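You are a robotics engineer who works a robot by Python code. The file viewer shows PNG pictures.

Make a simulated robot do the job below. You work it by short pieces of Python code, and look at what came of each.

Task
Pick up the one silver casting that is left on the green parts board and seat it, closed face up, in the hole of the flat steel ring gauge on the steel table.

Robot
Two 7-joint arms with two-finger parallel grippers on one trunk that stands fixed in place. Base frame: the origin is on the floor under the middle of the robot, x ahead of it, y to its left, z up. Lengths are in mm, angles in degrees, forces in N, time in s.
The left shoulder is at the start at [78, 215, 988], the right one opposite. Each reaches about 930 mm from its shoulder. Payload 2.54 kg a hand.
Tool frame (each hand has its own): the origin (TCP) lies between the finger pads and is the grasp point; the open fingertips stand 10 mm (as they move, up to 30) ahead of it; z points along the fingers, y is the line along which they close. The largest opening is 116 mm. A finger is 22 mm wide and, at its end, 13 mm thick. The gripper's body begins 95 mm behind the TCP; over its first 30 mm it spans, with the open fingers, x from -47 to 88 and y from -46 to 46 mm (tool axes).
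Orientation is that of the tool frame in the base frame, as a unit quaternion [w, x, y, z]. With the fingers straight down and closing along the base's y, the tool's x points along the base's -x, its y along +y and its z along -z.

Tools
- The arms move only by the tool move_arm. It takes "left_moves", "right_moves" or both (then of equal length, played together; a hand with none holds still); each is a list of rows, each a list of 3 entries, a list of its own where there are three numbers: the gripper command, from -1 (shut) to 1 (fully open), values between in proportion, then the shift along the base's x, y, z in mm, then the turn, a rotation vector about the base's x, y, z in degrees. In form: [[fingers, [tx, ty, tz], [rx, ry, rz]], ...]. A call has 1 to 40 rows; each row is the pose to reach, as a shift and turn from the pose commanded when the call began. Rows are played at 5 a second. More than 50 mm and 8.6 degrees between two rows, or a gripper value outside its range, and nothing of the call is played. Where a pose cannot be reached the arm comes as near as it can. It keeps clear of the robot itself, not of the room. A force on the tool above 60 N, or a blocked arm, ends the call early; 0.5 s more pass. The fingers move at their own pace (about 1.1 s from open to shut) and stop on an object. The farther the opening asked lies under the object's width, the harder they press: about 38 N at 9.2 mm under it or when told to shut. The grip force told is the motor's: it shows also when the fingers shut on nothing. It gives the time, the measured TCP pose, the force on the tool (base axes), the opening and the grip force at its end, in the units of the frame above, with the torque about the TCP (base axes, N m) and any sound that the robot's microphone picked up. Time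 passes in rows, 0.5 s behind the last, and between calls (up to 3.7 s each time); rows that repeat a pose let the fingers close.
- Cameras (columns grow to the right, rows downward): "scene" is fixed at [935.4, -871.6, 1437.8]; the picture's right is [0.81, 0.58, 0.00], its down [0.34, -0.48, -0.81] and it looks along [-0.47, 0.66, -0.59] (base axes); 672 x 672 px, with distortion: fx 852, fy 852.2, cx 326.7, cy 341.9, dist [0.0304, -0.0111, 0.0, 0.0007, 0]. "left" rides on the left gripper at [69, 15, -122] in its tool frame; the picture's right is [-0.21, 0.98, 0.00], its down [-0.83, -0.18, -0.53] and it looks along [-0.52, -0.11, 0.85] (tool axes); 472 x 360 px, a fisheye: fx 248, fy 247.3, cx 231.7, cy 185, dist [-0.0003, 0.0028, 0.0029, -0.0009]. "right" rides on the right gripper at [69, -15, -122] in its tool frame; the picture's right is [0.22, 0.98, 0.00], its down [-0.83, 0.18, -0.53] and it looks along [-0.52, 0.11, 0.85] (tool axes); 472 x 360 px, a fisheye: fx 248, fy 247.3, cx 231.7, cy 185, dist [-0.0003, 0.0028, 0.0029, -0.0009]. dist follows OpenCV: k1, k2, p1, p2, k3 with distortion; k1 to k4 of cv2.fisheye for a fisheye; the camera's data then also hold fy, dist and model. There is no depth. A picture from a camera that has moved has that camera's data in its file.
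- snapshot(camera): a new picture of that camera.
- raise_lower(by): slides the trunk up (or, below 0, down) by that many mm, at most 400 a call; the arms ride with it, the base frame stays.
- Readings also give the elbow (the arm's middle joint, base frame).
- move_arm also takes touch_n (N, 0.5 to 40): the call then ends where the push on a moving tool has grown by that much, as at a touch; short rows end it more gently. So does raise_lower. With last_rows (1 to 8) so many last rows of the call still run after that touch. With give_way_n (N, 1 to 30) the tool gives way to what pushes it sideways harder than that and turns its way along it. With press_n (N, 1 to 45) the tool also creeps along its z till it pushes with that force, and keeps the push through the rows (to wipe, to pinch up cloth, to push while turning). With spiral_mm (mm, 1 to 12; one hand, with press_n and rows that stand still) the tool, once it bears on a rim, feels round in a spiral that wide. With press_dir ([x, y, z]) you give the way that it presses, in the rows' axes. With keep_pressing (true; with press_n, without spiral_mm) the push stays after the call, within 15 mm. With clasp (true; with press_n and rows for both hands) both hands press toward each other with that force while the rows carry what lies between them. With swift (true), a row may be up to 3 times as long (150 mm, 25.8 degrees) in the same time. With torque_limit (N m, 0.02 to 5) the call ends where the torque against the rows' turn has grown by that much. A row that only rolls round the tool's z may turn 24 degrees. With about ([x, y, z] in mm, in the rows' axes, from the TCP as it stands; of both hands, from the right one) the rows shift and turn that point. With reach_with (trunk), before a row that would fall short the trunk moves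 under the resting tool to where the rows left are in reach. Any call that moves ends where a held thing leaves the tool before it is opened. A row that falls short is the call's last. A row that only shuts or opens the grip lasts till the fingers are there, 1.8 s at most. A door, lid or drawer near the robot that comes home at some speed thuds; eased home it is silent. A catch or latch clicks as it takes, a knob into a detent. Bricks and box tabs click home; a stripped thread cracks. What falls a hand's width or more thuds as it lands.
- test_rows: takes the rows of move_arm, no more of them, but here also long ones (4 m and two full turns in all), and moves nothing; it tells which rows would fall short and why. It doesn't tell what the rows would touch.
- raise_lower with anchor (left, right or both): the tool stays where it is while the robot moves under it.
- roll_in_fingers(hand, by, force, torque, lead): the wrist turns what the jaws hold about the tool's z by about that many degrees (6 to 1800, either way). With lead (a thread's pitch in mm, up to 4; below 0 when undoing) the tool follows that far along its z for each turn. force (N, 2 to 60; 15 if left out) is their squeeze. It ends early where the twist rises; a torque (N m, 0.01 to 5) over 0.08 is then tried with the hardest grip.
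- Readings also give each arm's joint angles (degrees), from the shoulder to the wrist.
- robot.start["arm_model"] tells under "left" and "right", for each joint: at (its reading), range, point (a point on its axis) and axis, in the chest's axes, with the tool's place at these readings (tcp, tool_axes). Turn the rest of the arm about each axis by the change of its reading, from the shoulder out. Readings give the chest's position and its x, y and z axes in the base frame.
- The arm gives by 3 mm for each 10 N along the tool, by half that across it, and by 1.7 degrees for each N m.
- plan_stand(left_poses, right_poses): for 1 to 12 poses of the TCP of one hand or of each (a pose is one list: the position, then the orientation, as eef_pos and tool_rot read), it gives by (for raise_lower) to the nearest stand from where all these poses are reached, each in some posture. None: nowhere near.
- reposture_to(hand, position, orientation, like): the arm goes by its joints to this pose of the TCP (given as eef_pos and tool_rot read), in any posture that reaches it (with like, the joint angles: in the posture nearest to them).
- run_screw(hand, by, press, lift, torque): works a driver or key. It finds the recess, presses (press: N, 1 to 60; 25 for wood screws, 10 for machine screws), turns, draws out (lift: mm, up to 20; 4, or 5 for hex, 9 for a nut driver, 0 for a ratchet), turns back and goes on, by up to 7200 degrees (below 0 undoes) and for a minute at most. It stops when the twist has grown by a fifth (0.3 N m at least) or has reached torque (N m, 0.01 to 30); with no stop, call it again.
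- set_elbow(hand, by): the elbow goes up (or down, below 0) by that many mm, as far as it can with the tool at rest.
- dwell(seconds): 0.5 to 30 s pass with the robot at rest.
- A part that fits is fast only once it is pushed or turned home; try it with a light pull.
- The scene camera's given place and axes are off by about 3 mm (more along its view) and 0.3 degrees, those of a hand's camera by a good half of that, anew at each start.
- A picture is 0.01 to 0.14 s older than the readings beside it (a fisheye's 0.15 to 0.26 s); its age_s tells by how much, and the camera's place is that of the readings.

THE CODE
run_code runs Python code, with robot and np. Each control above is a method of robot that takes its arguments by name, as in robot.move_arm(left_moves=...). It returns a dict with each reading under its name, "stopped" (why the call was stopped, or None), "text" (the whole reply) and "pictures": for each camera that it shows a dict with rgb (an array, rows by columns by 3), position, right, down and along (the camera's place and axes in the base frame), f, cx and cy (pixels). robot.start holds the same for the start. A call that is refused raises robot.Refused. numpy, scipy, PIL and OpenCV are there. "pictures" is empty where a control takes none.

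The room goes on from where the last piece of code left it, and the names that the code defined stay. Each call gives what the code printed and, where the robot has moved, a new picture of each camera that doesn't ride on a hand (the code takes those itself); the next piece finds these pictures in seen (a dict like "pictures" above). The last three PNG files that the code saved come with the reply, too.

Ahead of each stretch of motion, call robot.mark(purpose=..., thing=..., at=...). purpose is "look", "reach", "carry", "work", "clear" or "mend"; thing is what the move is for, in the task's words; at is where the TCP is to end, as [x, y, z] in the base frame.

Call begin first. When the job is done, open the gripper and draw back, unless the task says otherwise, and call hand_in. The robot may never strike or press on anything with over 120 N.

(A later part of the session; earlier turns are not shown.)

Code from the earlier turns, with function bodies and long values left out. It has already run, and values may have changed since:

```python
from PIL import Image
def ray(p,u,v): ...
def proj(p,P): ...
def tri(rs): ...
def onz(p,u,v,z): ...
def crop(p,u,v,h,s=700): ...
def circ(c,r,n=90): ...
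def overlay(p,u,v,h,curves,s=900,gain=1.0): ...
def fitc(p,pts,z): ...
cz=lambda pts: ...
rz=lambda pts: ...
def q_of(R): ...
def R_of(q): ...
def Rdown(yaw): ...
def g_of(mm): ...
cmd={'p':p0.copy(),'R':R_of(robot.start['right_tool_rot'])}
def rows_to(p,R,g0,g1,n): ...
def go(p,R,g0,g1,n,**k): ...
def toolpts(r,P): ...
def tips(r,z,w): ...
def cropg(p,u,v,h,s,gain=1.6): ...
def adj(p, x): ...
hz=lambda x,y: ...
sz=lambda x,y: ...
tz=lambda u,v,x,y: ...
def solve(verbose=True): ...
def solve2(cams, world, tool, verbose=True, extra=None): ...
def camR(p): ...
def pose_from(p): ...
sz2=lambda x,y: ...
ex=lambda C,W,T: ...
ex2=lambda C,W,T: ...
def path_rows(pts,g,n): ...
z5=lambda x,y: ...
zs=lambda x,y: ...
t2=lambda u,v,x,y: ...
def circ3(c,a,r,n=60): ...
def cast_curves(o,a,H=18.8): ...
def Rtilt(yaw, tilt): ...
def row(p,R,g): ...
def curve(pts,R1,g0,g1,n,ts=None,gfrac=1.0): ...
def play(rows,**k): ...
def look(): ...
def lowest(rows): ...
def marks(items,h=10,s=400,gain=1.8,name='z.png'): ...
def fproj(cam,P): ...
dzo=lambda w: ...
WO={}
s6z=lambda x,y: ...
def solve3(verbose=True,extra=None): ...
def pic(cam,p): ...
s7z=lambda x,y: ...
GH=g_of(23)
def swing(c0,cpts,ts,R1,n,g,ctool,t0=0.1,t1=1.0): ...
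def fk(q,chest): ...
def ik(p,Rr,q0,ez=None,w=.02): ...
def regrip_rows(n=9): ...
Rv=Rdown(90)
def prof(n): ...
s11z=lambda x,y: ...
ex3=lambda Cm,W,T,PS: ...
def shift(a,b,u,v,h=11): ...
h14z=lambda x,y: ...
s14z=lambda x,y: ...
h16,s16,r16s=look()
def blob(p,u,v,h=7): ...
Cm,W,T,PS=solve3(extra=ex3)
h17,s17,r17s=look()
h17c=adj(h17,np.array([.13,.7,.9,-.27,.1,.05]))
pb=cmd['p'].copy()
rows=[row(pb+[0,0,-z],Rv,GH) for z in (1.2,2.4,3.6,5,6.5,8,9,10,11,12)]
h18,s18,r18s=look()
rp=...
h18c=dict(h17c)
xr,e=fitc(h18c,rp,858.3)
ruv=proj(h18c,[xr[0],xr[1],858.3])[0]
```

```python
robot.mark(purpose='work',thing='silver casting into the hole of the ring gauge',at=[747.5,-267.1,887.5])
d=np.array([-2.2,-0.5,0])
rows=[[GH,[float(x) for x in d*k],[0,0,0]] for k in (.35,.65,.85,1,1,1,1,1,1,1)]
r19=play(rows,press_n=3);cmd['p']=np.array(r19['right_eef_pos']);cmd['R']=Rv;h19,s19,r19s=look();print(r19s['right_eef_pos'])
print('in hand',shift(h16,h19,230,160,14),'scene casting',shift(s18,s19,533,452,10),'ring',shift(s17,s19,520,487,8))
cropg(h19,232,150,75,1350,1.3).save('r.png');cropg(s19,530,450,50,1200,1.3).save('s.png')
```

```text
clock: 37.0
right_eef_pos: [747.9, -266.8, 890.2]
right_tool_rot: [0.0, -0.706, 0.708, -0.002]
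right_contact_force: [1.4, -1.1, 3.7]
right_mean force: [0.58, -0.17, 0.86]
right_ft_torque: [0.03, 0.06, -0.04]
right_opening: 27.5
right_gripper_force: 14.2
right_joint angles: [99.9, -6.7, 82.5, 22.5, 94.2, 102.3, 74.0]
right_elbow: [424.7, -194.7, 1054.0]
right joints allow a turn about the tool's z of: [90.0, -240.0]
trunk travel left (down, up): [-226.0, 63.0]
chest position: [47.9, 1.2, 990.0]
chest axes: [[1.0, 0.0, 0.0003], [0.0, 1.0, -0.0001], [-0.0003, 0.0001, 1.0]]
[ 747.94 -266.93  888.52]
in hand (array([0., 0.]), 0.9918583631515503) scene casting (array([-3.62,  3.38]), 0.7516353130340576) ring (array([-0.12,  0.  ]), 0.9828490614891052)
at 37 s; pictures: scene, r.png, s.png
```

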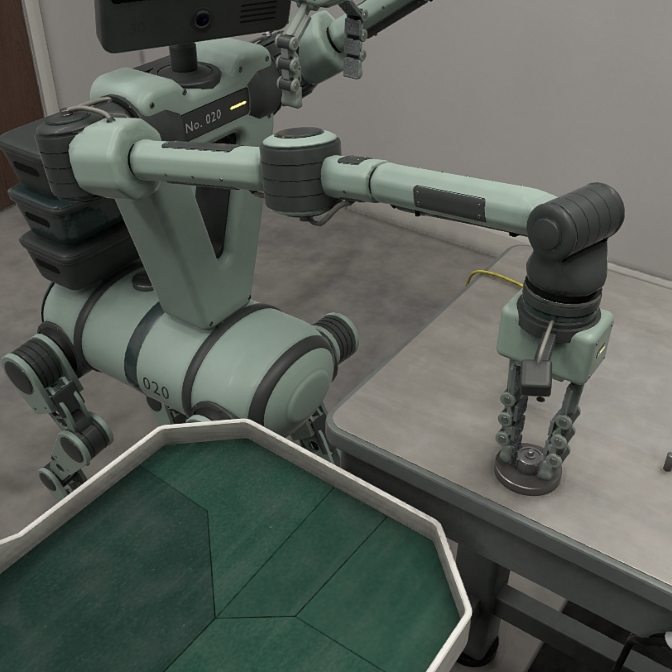

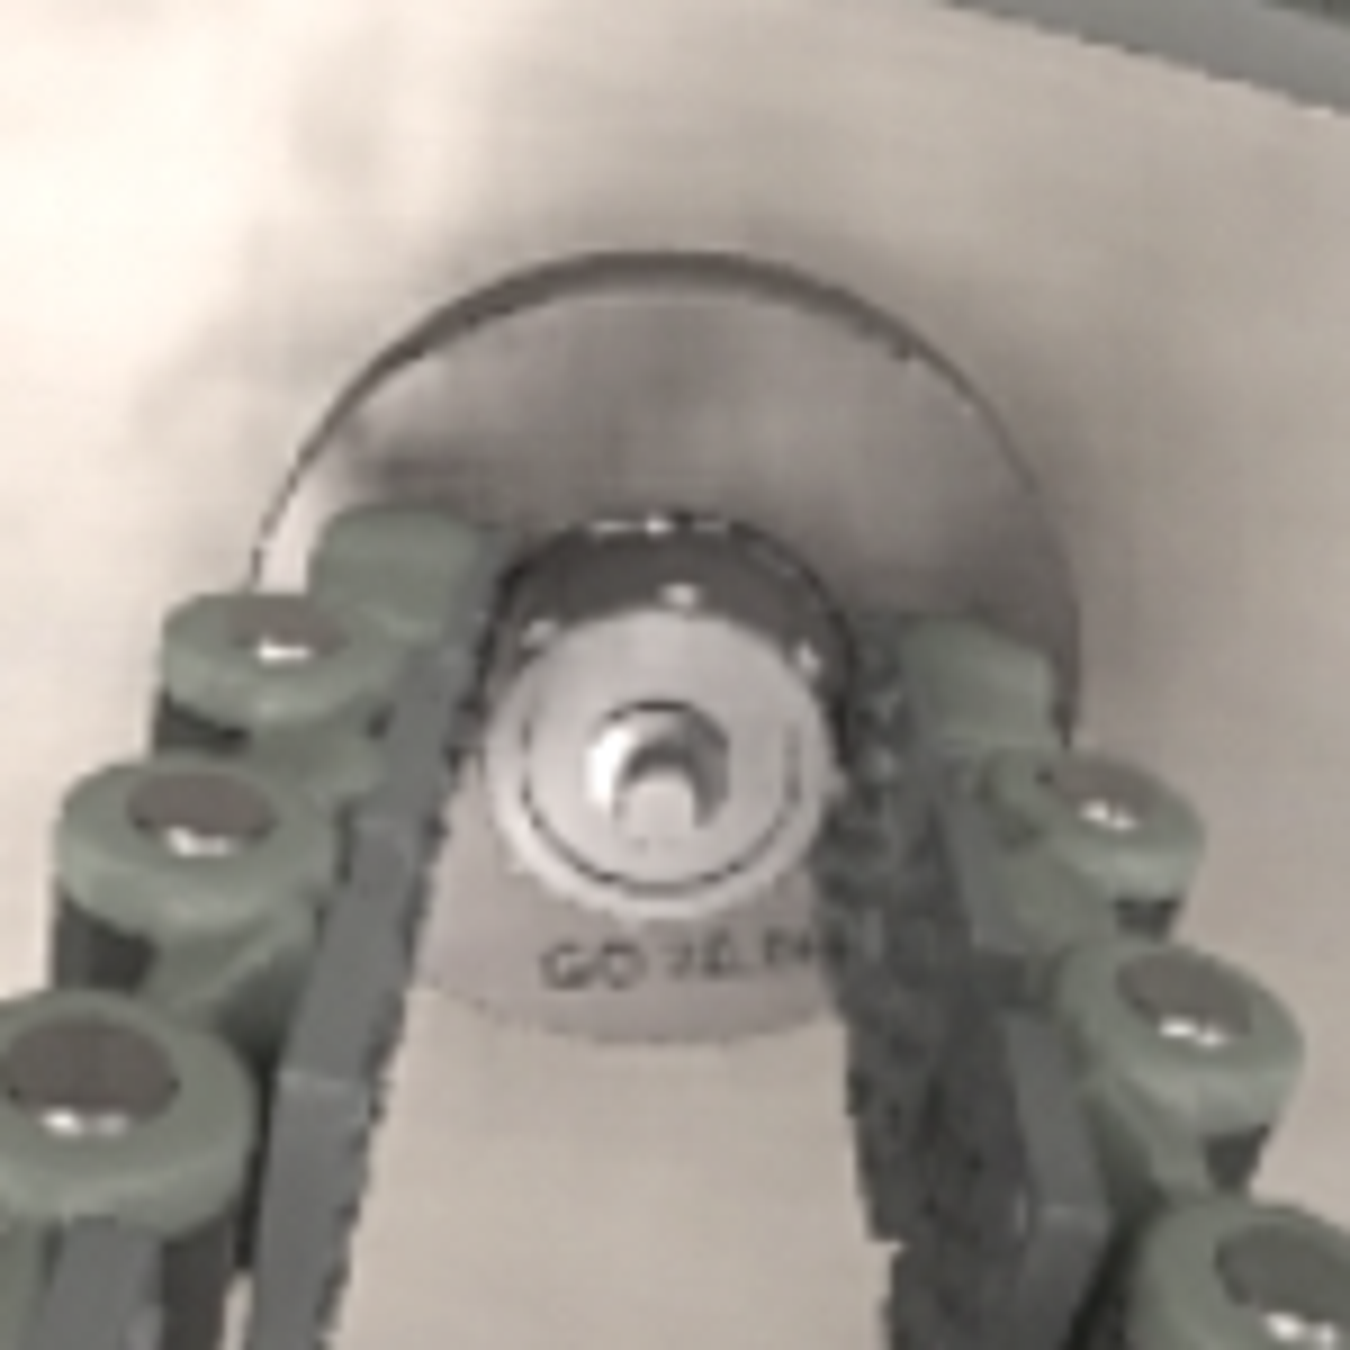

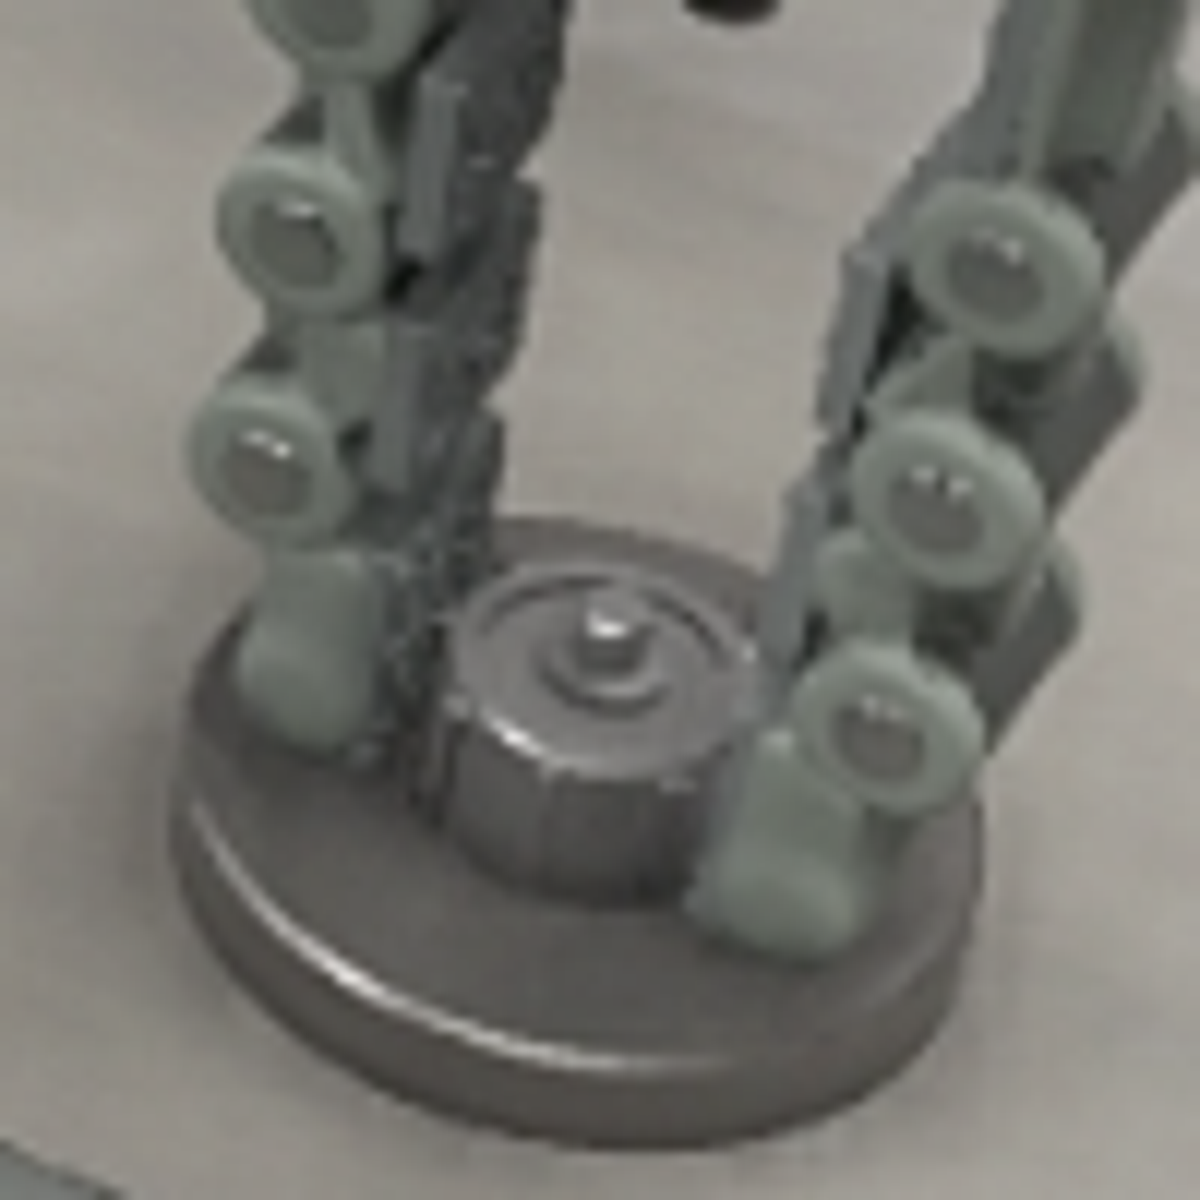

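```python
robot.mark(purpose='clear',thing='silver casting in the ring gauge',at=[747.9,-266.8,892])
rows=[[GH,[0,0,1.0],[0,0,0]],[g_of(44),[0,0,1.5],[0,0,0]],[g_of(44),[0,0,2],[0,0,0]],[g_of(44),[0,0,2],[0,0,0]]]
rows=rows[1:]
r20=play(rows);h20,s20,r20s=look();print(r20s['right_eef_pos'])
cropg(h20,232,150,75,1350,1.3).save('r.png');cropg(s20,530,450,50,1200,1.3).save('s.png')
```

```text
clock: 37.8
right_eef_pos: [747.8, -266.9, 890.0]
right_tool_rot: [0.001, -0.706, 0.708, -0.001]
right_contact_force: [-0.7, 1.3, 0.5]
right_ft_torque: [0.03, 0.01, -0.01]
right_opening: 43.5
right_gripper_force: 0.1
right_joint angles: [99.9, -6.7, 82.5, 22.7, 94.2, 102.4, 73.9]
right_elbow: [424.7, -194.7, 1054.0]
right joints allow a turn about the tool's z of: [90.0, -240.0]
trunk travel left (down, up): [-226.0, 63.0]
chest position: [48.1, 1.1, 989.9]
chest axes: [[1.0, 0.0, 0.0], [0.0, 1.0, 0.0], [0.0, 0.0, 1.0]]
[ 747.87 -267.01  888.34]
at 38 s; pictures: scene, r.png, s.png
```

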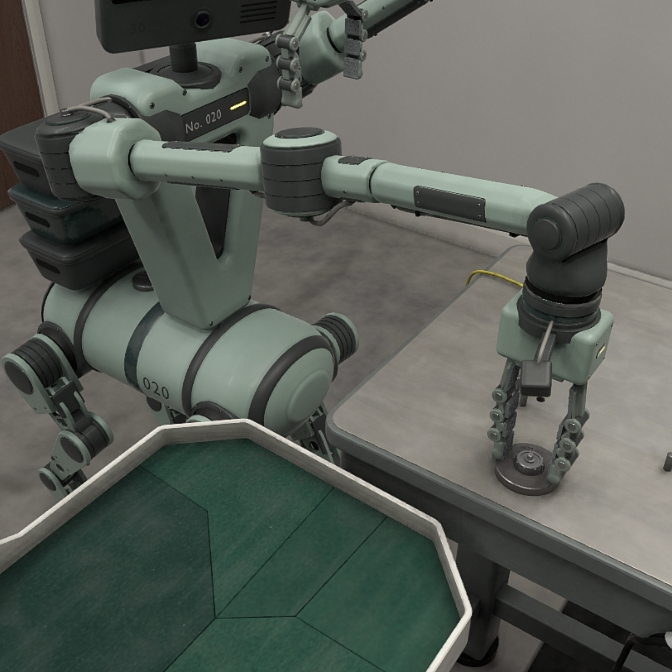

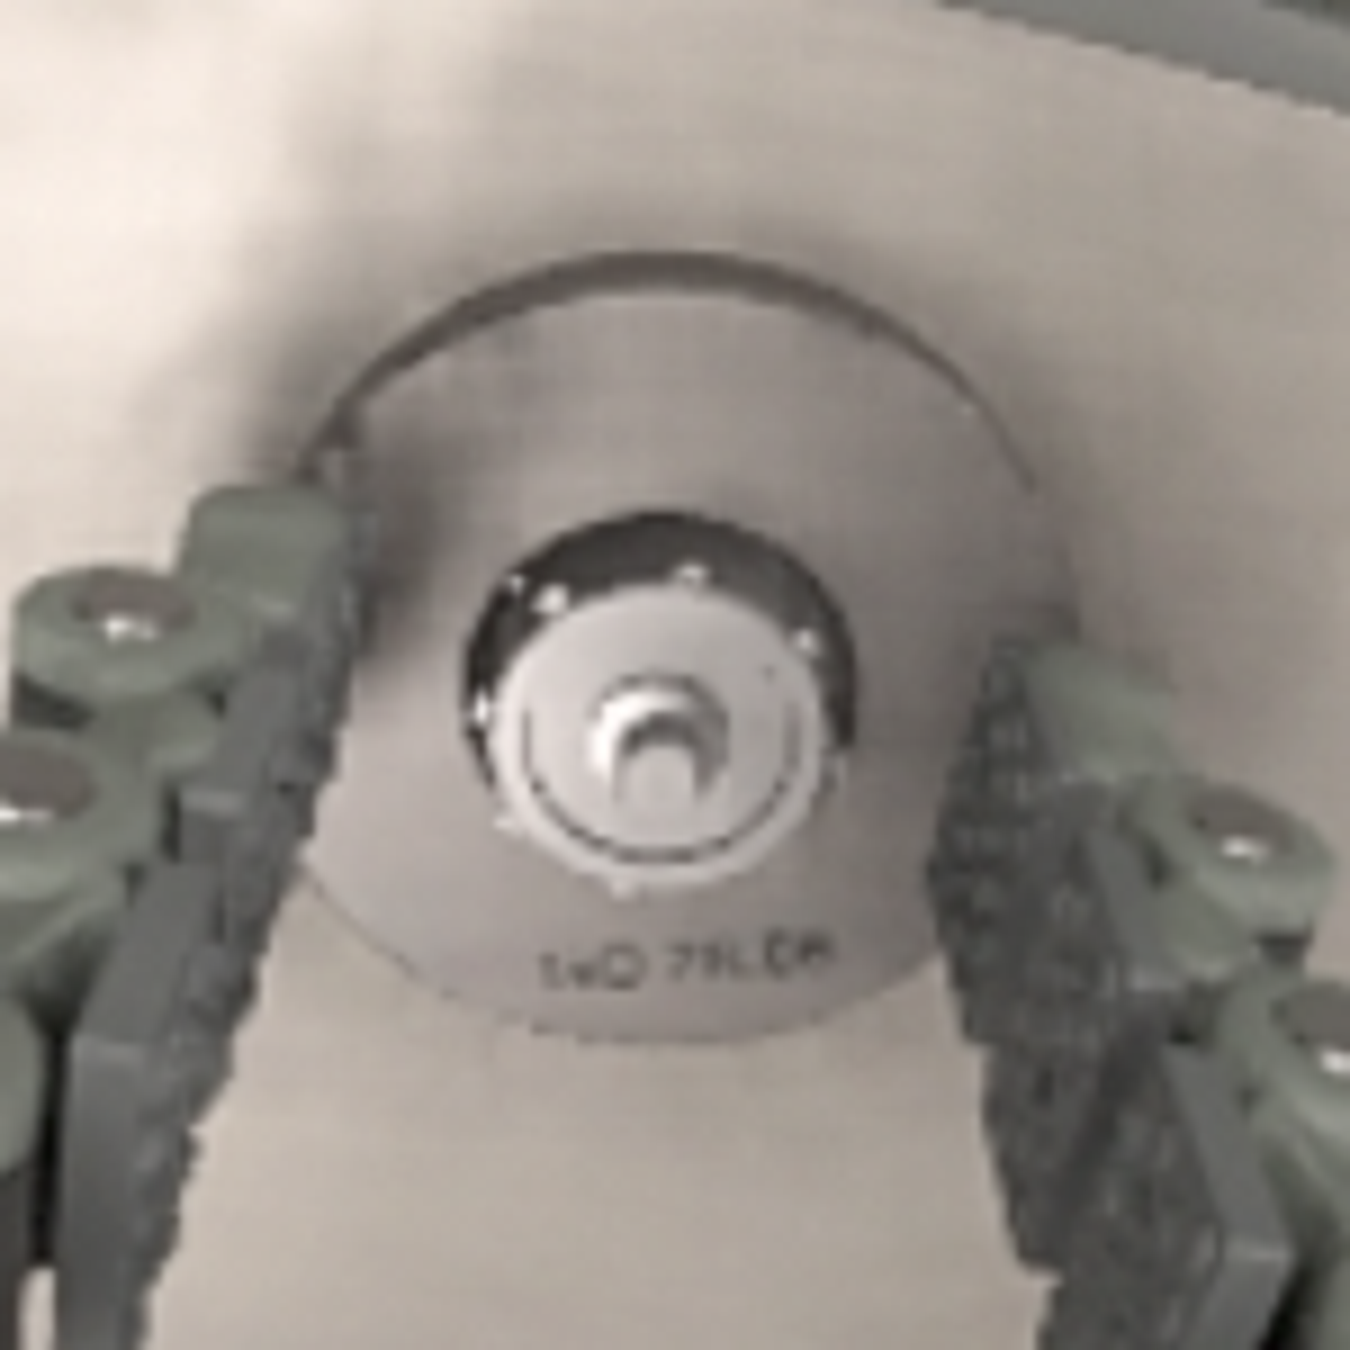

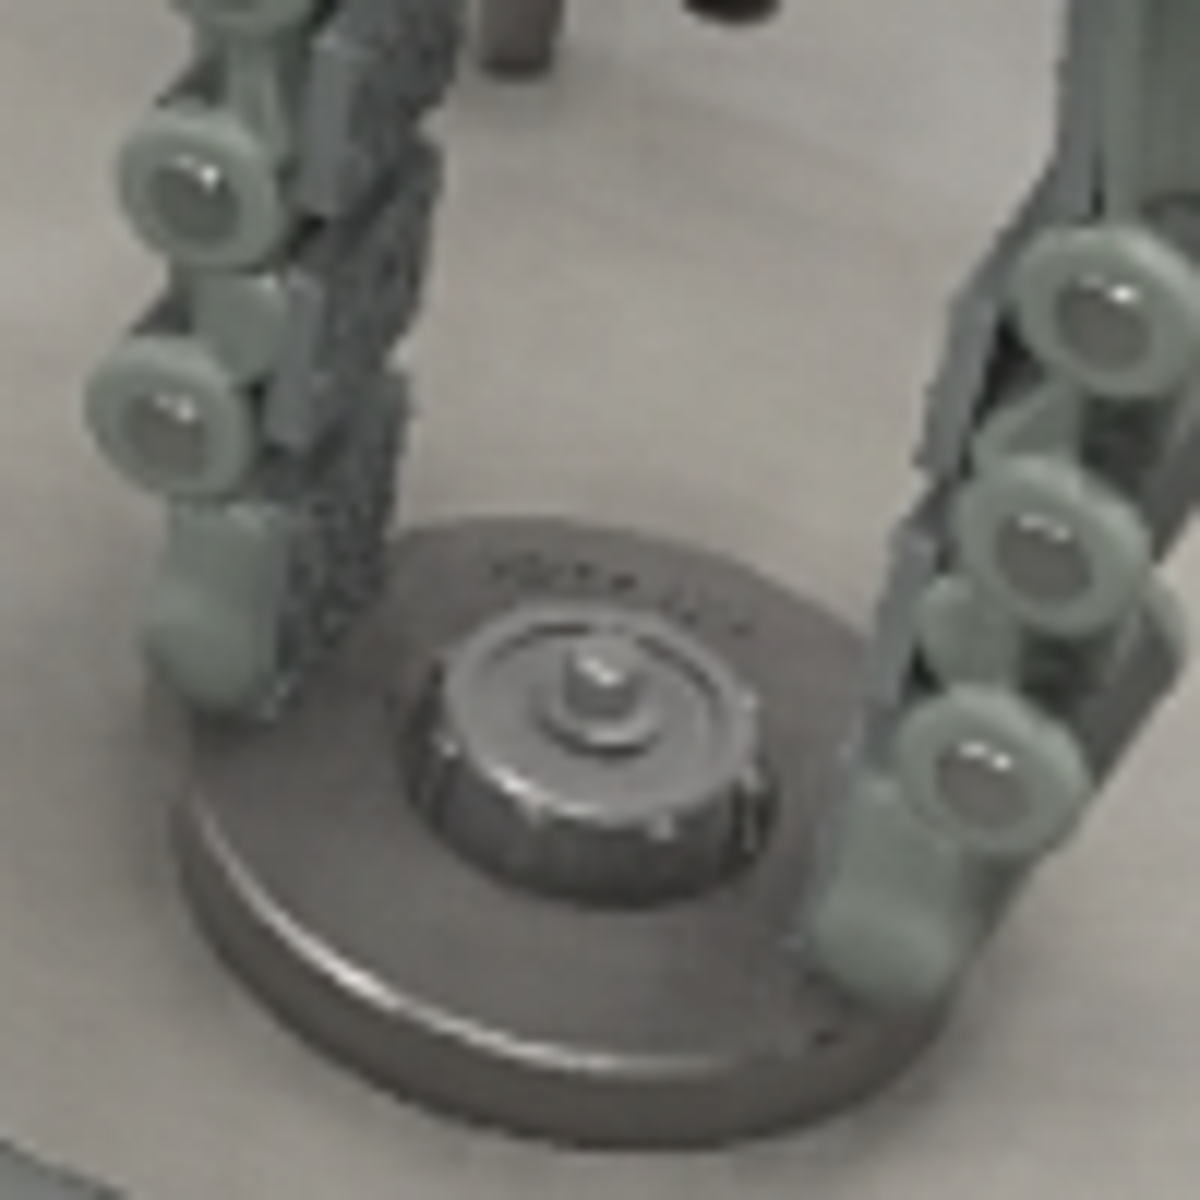

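```python
p_=cmd['p'].copy();endp=p_+[-70,-15,95]
rows=curve([p_+[-2,0,22],p_+[-22,-4,58],endp],Rv,g_of(44),1.0,8);t=robot.test_rows(right_moves=rows)['text'];print(t)
if t.startswith('every'):
    robot.mark(purpose='clear',thing='silver casting in the ring gauge',at=[float(x) for x in endp])
    r21=play(rows);h21,s21,r21s=look()
    print('casting',shift(s20,s21,529,459,10))
    scc=pic(Cm['sc'],s21)
    xr,e=fitc(scc,[s14z(*p) for p in [(185,760),(215,850),(330,975),(480,1050),(640,1072),(800,1045),(420,530),(540,517),(700,545),(850,630)]],858.3);print('ring',xr,e)
    tp_=[s14z(*p) for p in [(443,690),(470,637),(540,607),(610,607),(690,640),(745,700),(745,760),(690,806),(610,818),(530,796),(468,750)]]
    for z in (865,866,867,868,869):print(z-858.3,fitc(scc,tp_,z)[0][:2]-xr[:2])
    for th in (8,9,10):print('ring thickness',th,fitc(scc,[s14z(*p) for p in [(172,850),(225,960),(340,1065),(480,1130),(640,1152),(800,1130),(910,1060)]],858.3-th)[0]-xr)
    cropg(s21,530,460,45,1080,1.3).save('s.png');Image.fromarray(h21['rgb']).resize((1416,1080),Image.BICUBIC).save('r.png')
```

```text
every row is in reach
clock: 39.9
right_eef_pos: [677.5, -282.4, 983.4]
right_tool_rot: [0.0, 0.708, -0.707, 0.001]
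right_contact_force: [0.5, -0.5, -0.3]
right_ft_torque: [0.05, -0.02, 0.0]
right_opening: 115.5
right_gripper_force: 0.1
right_joint angles: [106.2, -17.6, 78.3, 48.8, 88.9, 112.6, 56.9]
right_elbow: [400.5, -126.6, 1092.9]
right joints allow a turn about the tool's z of: [110.0, -220.0]
trunk travel left (down, up): [-226.0, 63.0]
chest position: [48.1, 1.1, 990.0]
chest axes: [[1.0, 0.0, 0.0], [0.0, 1.0, 0.0], [0.0, 0.0, 1.0]]
casting (array([0., 0.]), 0.9775184988975525)
ring [ 746.54 -267.     31.9 ] 0.7447631057427948
6.7000000000000455 [-0.46  1.94]
7.7000000000000455 [-0.13  0.88]
8.700000000000045 [ 0.2  -0.18]
9.700000000000045 [ 0.53 -1.24]
10.700000000000045 [ 0.86 -2.3 ]
ring thickness 8 [ 0.52 -1.12 -0.3 ]
ring thickness 9 [ 0.2  -0.09 -0.25]
ring thickness 10 [-0.12  0.94 -0.19]
at 40 s; pictures: scene, s.png, r.png
```

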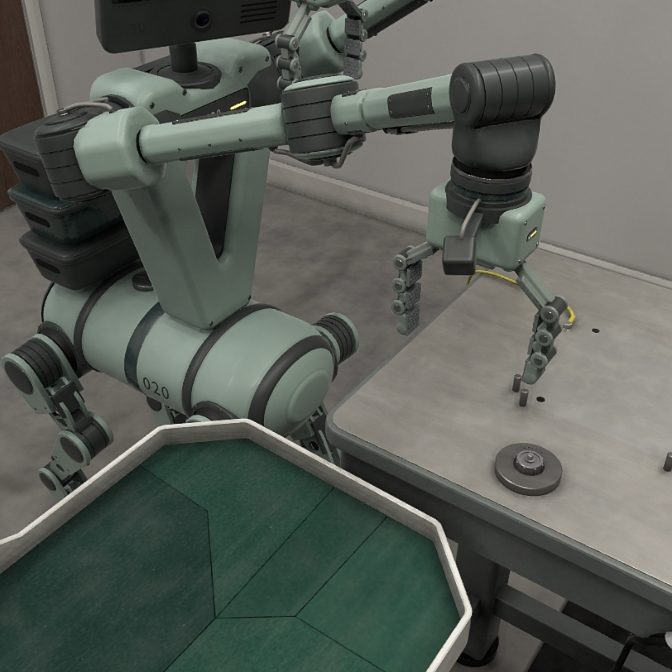

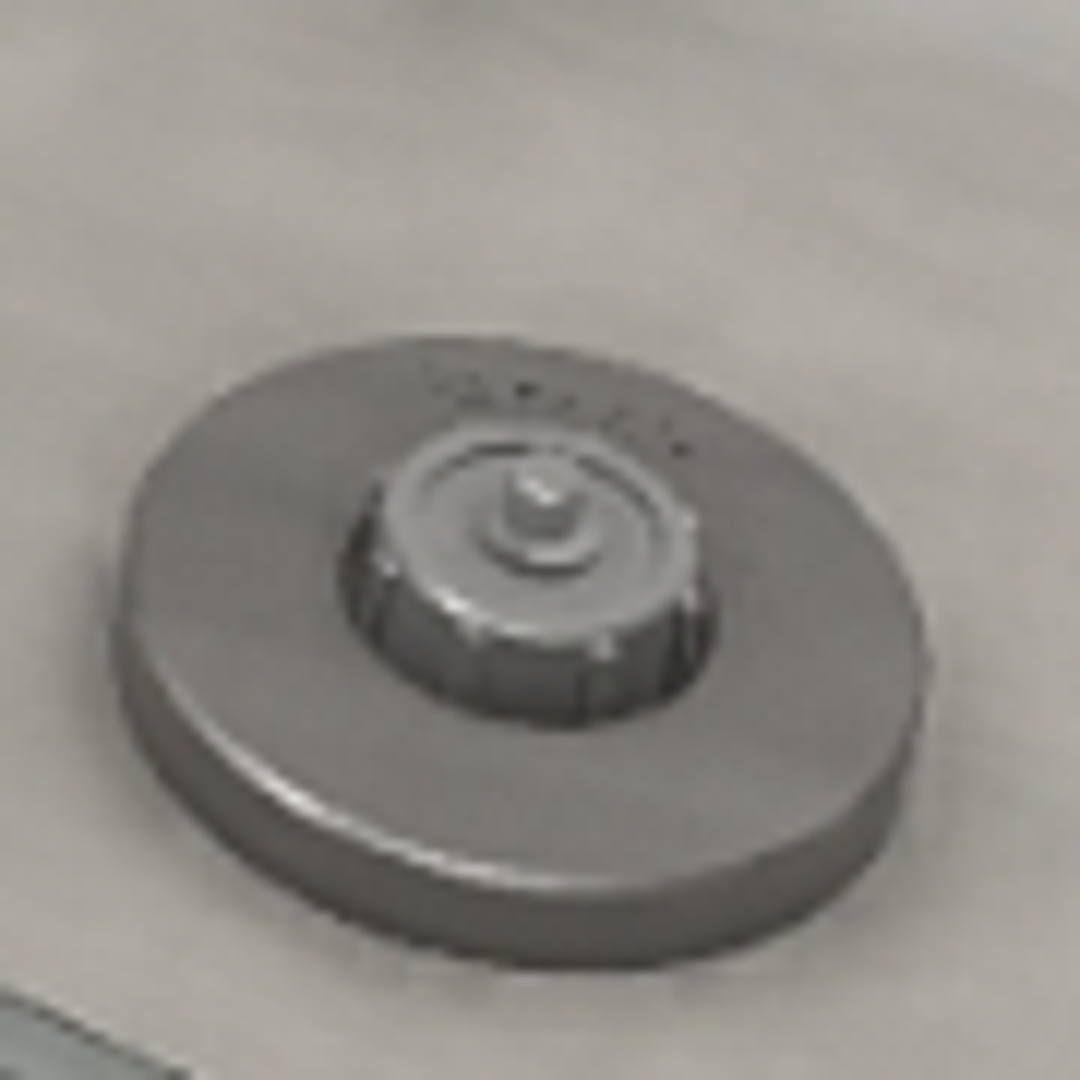

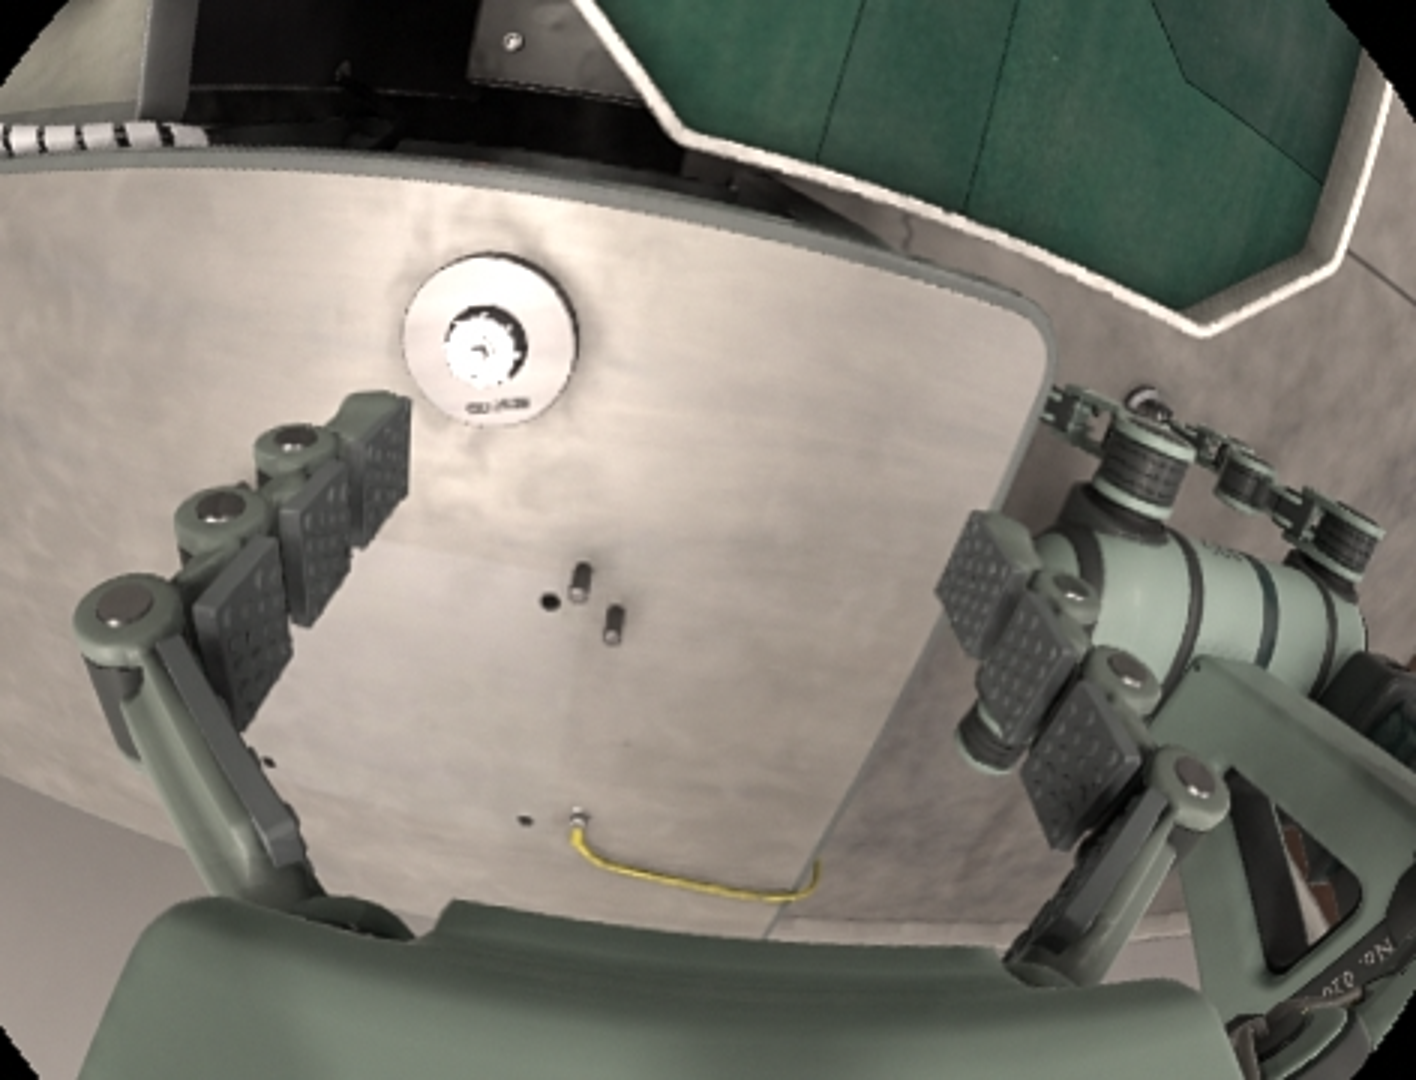

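Request:
hand_in()

```text
Handed in.
```

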